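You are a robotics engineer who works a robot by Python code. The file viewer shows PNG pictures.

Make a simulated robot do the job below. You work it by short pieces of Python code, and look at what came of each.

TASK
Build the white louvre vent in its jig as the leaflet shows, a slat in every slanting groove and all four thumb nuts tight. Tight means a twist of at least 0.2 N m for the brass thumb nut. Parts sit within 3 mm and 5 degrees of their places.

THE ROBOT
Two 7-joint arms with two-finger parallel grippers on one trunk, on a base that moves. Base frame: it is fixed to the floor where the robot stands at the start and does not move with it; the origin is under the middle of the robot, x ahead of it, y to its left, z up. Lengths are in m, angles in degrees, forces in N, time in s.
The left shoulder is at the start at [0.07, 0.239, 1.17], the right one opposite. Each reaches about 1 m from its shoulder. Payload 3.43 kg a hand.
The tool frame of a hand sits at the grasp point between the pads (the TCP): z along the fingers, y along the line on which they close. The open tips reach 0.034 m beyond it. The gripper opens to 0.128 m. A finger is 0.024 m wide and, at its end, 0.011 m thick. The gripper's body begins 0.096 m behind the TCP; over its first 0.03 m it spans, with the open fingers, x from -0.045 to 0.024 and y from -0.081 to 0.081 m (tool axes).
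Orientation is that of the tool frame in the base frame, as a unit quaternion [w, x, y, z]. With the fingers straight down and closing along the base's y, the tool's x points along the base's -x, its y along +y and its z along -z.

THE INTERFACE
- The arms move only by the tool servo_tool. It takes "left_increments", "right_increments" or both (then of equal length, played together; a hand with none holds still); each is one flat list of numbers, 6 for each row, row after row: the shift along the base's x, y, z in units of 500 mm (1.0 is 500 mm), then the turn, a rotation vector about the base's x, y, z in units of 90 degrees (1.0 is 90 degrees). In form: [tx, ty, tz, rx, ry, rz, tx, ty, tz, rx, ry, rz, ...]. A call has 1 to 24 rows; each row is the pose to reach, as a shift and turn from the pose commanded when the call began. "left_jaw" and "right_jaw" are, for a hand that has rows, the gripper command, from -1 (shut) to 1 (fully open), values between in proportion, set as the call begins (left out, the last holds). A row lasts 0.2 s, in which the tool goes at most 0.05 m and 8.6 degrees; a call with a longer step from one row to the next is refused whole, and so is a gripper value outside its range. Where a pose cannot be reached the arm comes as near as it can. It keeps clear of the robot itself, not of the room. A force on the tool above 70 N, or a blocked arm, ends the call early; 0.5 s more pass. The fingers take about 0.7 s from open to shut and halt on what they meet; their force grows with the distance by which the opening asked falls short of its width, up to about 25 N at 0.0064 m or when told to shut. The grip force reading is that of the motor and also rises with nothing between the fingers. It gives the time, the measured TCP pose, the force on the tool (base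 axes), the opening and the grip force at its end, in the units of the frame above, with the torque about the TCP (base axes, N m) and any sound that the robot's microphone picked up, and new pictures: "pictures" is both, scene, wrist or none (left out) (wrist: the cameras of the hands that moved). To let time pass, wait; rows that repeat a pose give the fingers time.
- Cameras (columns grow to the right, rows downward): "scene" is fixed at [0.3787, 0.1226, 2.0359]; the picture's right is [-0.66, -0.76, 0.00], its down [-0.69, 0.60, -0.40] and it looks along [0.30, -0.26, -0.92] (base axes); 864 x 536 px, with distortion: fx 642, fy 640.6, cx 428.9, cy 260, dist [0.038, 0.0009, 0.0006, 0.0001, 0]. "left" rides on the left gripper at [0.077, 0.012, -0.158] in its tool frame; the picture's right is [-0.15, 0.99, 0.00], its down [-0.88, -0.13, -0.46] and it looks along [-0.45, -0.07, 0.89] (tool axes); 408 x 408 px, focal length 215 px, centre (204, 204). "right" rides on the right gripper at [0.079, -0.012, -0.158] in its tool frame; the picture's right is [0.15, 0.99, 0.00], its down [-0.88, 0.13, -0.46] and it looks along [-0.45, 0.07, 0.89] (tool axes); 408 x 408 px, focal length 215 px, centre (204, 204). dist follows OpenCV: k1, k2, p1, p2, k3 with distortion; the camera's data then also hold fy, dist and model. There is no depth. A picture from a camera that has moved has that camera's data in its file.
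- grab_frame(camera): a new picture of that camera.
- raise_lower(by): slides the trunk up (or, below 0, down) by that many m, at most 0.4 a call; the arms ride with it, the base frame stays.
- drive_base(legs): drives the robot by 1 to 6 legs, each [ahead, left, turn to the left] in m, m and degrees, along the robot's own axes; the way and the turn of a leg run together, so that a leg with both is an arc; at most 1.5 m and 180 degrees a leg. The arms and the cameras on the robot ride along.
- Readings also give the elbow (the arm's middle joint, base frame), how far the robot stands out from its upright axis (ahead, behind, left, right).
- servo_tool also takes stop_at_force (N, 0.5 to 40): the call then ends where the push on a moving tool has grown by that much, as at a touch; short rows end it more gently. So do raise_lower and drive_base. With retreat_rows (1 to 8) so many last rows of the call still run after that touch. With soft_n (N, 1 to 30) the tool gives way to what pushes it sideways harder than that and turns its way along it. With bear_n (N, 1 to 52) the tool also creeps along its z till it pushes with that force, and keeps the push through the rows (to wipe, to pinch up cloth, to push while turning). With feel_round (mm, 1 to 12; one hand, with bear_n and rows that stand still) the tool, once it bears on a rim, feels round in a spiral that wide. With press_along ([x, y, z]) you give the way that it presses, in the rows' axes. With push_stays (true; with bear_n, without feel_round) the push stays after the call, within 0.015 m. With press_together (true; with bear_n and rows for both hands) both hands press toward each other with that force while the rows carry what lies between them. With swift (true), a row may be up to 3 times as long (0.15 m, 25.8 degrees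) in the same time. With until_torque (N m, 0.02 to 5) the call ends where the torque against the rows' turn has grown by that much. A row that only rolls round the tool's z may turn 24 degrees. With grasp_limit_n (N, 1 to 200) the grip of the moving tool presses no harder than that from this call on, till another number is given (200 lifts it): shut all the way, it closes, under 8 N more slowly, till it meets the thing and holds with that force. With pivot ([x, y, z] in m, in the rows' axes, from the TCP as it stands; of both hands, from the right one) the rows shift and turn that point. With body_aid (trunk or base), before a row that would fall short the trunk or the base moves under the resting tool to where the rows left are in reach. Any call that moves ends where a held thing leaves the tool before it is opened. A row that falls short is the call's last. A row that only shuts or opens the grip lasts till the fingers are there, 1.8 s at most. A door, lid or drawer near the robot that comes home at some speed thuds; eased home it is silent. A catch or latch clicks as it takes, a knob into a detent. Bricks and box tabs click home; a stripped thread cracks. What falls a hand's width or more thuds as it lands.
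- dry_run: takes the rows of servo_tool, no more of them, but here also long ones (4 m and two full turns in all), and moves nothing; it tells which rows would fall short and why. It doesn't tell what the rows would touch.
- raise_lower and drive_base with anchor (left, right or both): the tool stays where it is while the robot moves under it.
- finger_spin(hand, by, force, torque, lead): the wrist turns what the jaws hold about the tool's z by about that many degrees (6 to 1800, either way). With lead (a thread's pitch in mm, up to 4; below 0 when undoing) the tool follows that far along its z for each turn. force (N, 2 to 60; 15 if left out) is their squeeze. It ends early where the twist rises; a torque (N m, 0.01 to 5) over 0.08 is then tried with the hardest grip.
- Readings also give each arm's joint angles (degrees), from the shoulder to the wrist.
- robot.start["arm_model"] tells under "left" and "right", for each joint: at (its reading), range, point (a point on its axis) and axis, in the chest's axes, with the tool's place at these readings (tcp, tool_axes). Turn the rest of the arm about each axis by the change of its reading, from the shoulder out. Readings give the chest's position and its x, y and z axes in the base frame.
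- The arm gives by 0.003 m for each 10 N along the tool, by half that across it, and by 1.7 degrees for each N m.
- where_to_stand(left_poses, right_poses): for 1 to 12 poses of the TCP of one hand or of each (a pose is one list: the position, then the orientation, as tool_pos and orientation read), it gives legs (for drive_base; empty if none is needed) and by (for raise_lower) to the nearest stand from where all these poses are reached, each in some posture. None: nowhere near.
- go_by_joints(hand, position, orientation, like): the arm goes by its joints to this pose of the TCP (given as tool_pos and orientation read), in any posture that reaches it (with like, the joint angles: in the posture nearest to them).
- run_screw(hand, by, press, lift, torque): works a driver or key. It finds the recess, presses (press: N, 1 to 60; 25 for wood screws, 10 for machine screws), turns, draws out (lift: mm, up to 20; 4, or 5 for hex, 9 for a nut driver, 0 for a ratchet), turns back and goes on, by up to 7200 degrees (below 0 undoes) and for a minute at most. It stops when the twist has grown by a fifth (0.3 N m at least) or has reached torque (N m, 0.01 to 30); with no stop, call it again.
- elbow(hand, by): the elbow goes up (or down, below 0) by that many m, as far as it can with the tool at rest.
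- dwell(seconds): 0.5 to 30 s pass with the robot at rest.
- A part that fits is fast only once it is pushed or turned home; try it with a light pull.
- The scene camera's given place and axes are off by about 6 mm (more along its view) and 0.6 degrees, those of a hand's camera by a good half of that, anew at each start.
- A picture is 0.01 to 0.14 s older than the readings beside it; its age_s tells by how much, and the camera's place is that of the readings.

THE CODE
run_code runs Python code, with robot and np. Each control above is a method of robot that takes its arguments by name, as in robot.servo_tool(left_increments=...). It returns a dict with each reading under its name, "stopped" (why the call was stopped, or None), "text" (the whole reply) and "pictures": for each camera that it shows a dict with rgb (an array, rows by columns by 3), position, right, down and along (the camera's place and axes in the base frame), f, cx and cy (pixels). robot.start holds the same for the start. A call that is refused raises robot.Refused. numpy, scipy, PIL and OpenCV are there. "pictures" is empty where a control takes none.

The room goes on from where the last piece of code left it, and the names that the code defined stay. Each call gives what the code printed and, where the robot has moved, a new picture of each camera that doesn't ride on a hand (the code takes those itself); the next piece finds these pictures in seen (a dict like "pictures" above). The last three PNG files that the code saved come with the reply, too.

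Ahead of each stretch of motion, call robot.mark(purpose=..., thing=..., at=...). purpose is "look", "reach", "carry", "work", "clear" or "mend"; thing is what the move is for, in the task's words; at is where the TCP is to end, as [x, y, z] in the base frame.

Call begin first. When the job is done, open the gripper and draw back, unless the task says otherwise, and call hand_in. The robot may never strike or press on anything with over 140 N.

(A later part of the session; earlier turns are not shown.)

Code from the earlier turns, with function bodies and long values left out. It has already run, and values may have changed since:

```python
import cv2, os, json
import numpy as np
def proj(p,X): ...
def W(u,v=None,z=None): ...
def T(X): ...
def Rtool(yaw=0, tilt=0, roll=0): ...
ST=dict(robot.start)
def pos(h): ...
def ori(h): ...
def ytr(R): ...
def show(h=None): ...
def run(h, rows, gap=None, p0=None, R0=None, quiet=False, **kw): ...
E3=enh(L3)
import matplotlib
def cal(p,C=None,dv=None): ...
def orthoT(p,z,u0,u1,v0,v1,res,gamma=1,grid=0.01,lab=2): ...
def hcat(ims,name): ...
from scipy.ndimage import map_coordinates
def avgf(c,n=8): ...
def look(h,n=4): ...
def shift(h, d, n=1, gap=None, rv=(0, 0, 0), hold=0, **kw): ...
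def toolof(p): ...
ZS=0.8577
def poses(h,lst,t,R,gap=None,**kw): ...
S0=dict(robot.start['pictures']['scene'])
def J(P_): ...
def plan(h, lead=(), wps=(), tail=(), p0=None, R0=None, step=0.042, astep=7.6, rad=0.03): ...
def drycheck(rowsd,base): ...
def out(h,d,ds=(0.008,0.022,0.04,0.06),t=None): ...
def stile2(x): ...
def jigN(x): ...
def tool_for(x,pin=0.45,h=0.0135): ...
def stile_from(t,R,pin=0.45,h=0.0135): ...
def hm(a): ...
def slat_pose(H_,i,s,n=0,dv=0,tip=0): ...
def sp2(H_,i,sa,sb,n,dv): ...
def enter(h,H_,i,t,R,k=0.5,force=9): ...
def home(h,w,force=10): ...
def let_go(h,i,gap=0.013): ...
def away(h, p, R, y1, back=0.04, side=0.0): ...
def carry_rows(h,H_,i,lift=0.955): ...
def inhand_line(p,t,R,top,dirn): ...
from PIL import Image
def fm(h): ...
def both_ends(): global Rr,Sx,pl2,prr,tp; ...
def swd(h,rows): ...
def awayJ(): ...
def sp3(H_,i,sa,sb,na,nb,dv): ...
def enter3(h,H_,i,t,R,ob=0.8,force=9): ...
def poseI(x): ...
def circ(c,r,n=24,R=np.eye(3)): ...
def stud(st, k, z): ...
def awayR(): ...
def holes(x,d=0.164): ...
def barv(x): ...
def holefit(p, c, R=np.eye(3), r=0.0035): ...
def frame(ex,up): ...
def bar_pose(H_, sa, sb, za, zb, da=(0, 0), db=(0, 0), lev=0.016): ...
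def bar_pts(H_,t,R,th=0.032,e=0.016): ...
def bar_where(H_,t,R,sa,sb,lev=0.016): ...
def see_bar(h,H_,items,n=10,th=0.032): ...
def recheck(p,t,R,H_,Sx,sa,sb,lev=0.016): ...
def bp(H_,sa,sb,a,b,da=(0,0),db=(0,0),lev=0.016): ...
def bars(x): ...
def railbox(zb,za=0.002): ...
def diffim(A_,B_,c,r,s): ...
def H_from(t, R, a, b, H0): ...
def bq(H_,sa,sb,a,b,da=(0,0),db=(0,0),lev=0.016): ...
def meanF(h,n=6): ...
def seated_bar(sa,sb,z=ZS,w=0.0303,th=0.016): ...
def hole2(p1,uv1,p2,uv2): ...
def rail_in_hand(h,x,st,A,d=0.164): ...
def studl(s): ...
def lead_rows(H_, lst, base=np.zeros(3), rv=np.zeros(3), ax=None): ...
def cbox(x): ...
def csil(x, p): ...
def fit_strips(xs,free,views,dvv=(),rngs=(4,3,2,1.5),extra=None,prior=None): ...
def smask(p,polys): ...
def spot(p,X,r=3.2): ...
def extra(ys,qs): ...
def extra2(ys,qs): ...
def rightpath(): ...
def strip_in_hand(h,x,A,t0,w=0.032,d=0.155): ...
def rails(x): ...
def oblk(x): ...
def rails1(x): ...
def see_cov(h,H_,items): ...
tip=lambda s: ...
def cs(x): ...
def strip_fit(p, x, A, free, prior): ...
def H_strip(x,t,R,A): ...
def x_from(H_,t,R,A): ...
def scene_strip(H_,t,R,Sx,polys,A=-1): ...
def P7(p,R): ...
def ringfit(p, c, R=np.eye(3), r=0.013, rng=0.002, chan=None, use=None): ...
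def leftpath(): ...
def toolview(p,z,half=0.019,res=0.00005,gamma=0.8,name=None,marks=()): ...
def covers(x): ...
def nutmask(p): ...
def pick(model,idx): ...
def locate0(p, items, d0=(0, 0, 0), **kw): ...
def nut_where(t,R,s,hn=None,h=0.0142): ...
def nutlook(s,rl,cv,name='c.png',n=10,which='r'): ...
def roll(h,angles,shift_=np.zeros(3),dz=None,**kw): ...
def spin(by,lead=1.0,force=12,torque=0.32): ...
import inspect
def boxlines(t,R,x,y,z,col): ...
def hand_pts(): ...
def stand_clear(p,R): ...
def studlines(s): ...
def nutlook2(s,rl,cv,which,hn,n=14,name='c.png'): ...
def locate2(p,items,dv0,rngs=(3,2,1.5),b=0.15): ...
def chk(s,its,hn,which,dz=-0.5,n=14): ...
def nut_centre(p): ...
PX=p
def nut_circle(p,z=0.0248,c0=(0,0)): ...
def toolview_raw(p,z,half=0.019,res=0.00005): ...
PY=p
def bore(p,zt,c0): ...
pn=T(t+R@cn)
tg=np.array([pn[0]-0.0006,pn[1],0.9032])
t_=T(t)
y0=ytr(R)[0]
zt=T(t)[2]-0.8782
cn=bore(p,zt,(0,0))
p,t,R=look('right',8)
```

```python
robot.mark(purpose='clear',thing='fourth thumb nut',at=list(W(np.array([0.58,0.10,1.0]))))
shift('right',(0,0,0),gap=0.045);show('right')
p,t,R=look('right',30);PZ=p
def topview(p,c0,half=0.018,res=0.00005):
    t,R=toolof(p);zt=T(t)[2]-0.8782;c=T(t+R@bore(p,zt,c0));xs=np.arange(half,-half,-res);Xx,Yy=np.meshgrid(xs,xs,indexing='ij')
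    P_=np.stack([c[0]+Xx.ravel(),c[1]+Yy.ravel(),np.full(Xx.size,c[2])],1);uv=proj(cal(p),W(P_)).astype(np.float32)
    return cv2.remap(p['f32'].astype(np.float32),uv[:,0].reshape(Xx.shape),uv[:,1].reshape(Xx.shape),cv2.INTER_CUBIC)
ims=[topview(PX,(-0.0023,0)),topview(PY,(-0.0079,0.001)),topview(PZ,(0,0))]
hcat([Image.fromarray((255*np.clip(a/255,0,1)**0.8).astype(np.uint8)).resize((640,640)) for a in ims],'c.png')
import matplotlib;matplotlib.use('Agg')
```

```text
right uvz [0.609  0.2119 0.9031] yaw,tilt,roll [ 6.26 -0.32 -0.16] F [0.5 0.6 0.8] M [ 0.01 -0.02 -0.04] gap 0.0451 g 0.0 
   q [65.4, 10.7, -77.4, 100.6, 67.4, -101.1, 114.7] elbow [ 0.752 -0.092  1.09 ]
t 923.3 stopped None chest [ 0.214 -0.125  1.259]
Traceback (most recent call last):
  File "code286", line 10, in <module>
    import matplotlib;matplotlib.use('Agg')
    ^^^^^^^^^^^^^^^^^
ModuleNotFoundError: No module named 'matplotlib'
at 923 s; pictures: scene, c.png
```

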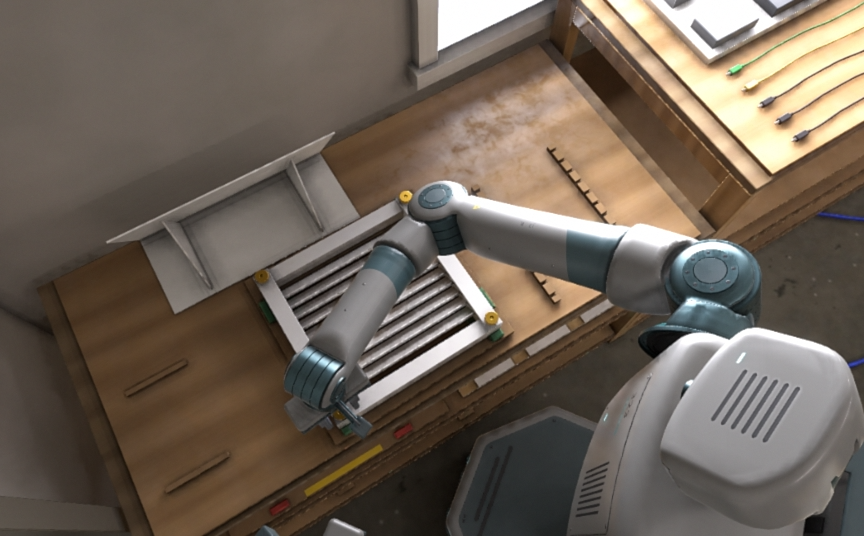

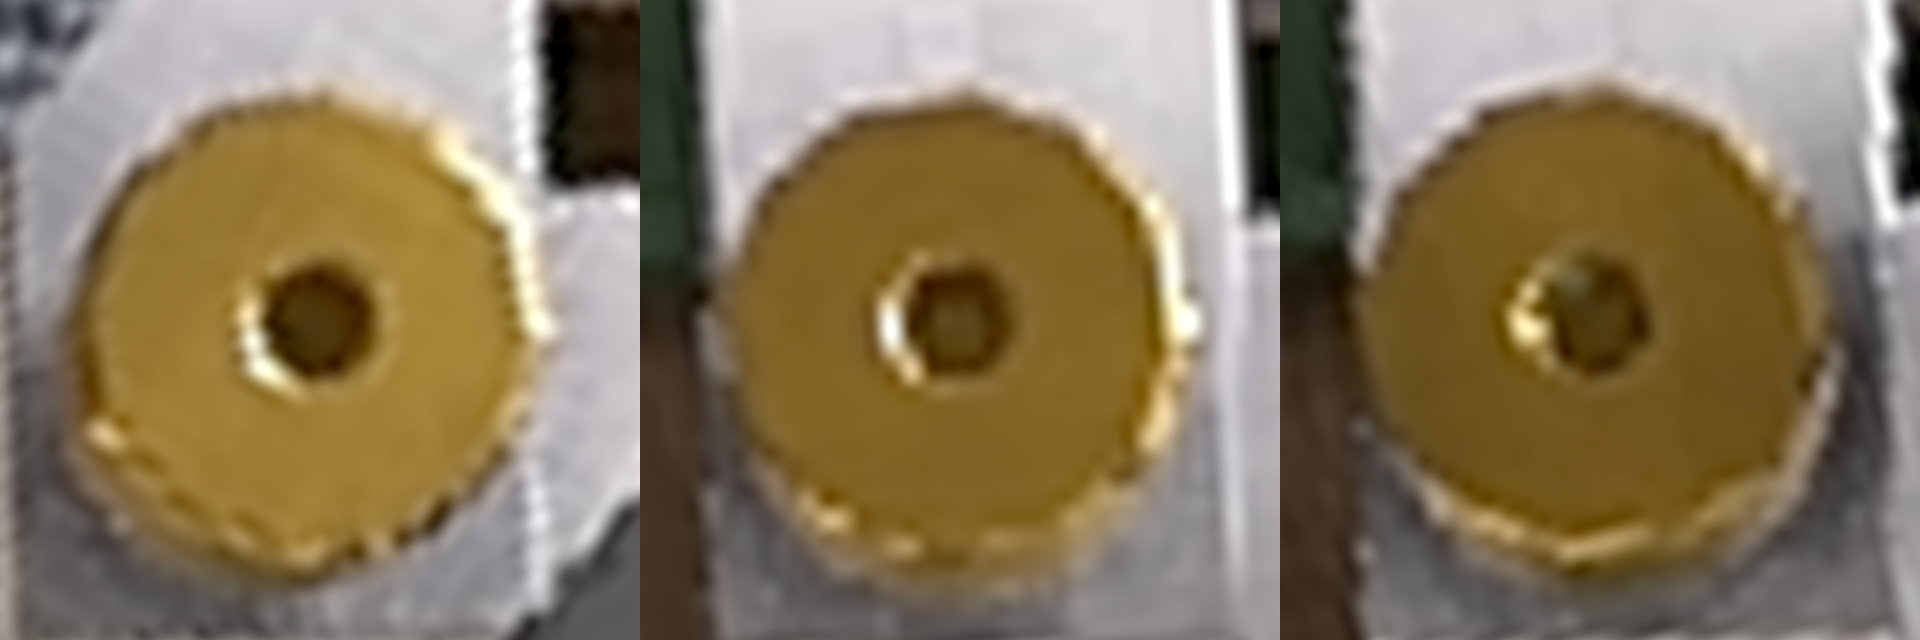

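```python
for nm,a in zip(('PX','PY','PZ'),ims):
    g=(a[...,0]-a[...,2]);c=a.shape[0]/2;th=np.radians(np.arange(-100,101,2.));rs=[]
    for x in th:
        rr=np.arange(200,320,1.);v=map_coordinates(g,[c-rr*np.cos(x),c+rr*np.sin(x)],order=1);hi=np.median(v[:15]);lo=np.median(v[-20:]);k=np.where(v>(hi+lo)/2)[0];rs.append(rr[k.max()]*0.05)
    rs=np.array(rs);o=[]
    for n in(10,12,14,16):
        A_=np.stack([np.ones_like(th),np.cos(th),np.sin(th),np.cos(2*th),np.sin(2*th),np.cos(n*th),np.sin(n*th)],1);s=np.linalg.lstsq(A_,rs,rcond=None)[0]
        o.append((n,round(float(np.hypot(s[5],s[6])),3),round(float(np.degrees(np.arctan2(s[6],s[5]))/n),1)))
    print(nm,o)
```

```text
PX [(10, 0.036, 2.9), (12, 0.092, 0.5), (14, 0.053, 3.1), (16, 0.081, 9.2)]
PY [(10, 0.129, -9.9), (12, 0.186, 3.5), (14, 0.104, -8.7), (16, 0.049, 0.6)]
PZ [(10, 0.015, -3.3), (12, 0.123, 4.3), (14, 0.035, -7.2), (16, 0.029, 2.0)]
at 923 s; pictures: none, as the robot has not moved
```

```python
end=np.array([0.80,-0.34,1.0])
lead=out('right',(0,0,1),(0.008,0.022,0.04))
wps=[((0.625,0.18,0.975),Rtool(5)),((0.74,-0.10,0.99),Rtool(0)),(end,Rtool(0))]
rows=plan('right',lead,wps,(),rad=0.05);print(len(rows),swd('right',rows).min())
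drycheck({'right':rows},{'right':(pos('right'),ori('right'))})
robot.mark(purpose='clear',thing='louvre vent',at=list(W(end)))
run('right',rows[:3],None,quiet=True) if False else None
run('right',rows,0.07,quiet=True);show()
SF=avgf('scene',24)
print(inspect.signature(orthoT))
a=orthoT(SF,ZS,0.56,0.98,-0.16,0.27,0.0005,0.9,0.1,1)
(a if isinstance(a,Image.Image) else Image.fromarray(a)).save('c.png')
```

```text
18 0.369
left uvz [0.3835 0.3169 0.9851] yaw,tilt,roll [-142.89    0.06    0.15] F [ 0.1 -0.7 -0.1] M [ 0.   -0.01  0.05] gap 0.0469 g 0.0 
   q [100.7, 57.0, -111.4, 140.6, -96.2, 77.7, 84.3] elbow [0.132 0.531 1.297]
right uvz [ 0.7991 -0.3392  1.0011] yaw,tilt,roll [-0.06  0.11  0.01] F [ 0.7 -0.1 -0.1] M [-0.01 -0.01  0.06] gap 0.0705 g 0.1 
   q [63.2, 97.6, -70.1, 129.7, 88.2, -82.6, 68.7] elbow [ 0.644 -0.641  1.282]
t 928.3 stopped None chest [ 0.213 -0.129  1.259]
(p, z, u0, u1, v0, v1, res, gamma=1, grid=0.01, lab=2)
at 928 s; pictures: scene, c.png
```

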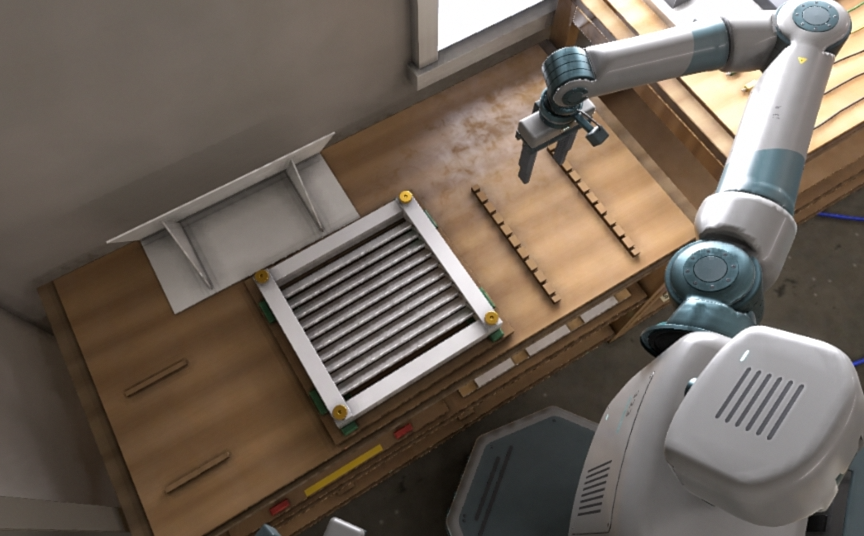

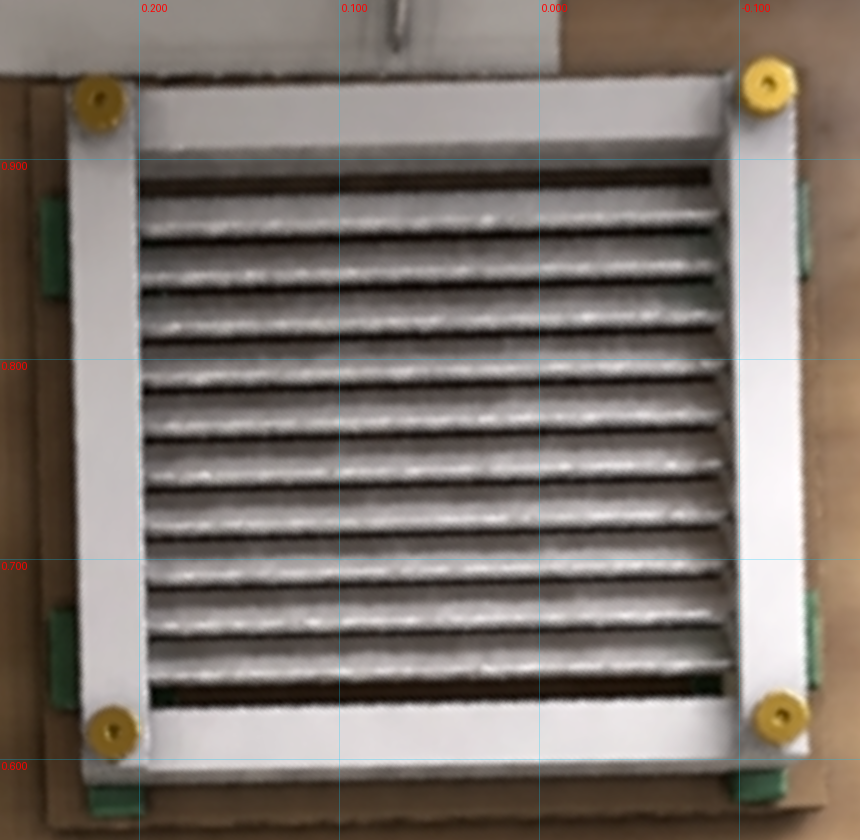

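```python
hcat([Image.fromarray(np.asarray(S0['rgb']).astype(np.uint8)),Image.fromarray(np.asarray(SF['rgb']).astype(np.uint8))],'c.png')
e=Image.fromarray(np.asarray(E3['rgb']).astype(np.uint8)).crop((0,85,408,285)).rotate(180).resize((1836,900),Image.LANCZOS);e.save('d.png')
```

```text
at 928 s; pictures: c.png, d.png
```

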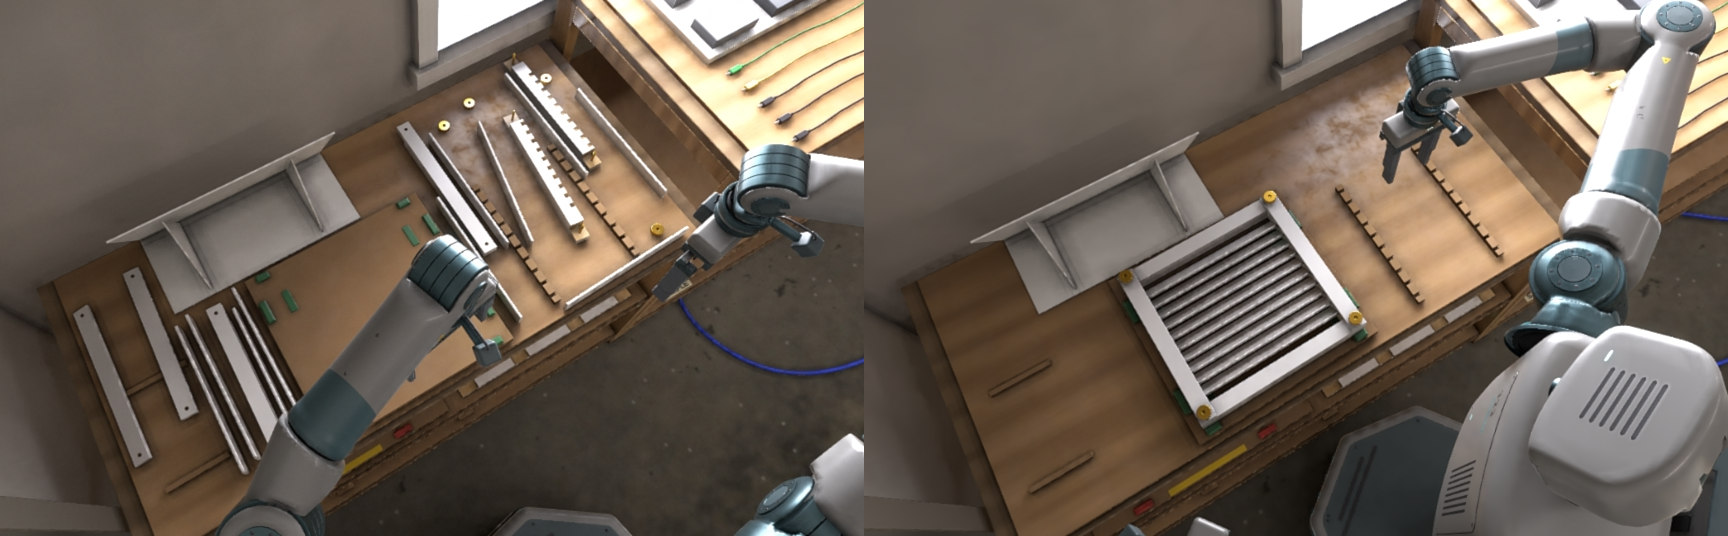

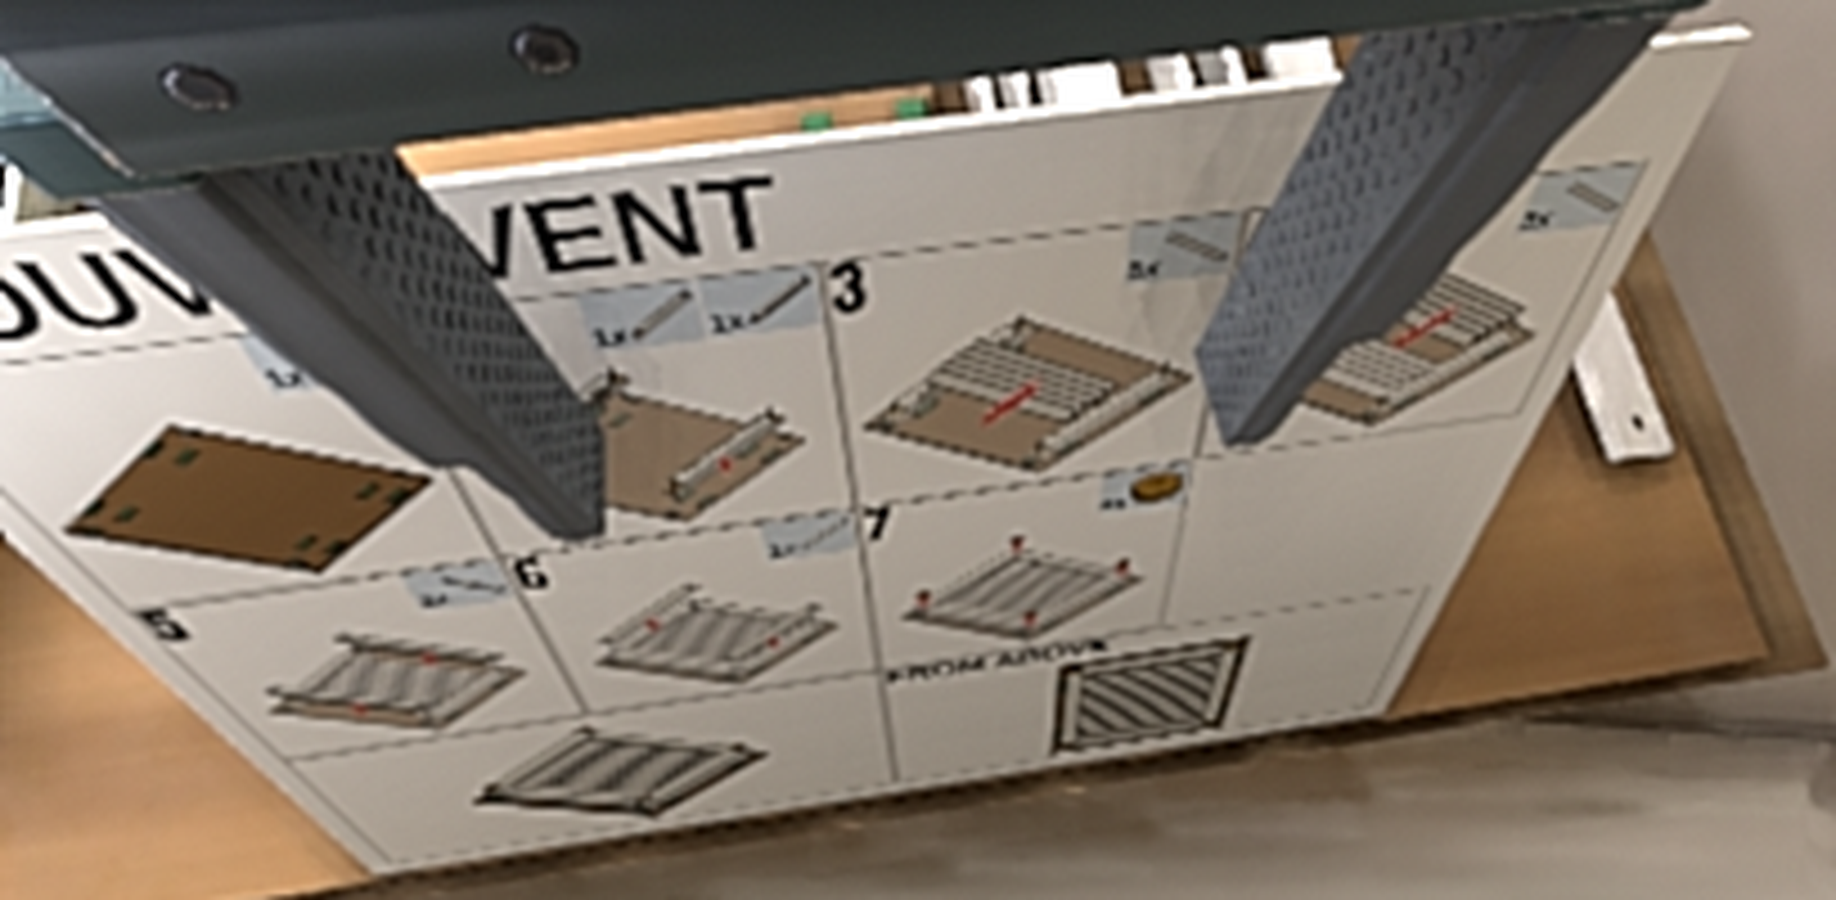

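Request:
hand_in()

```text
Handed in.
```

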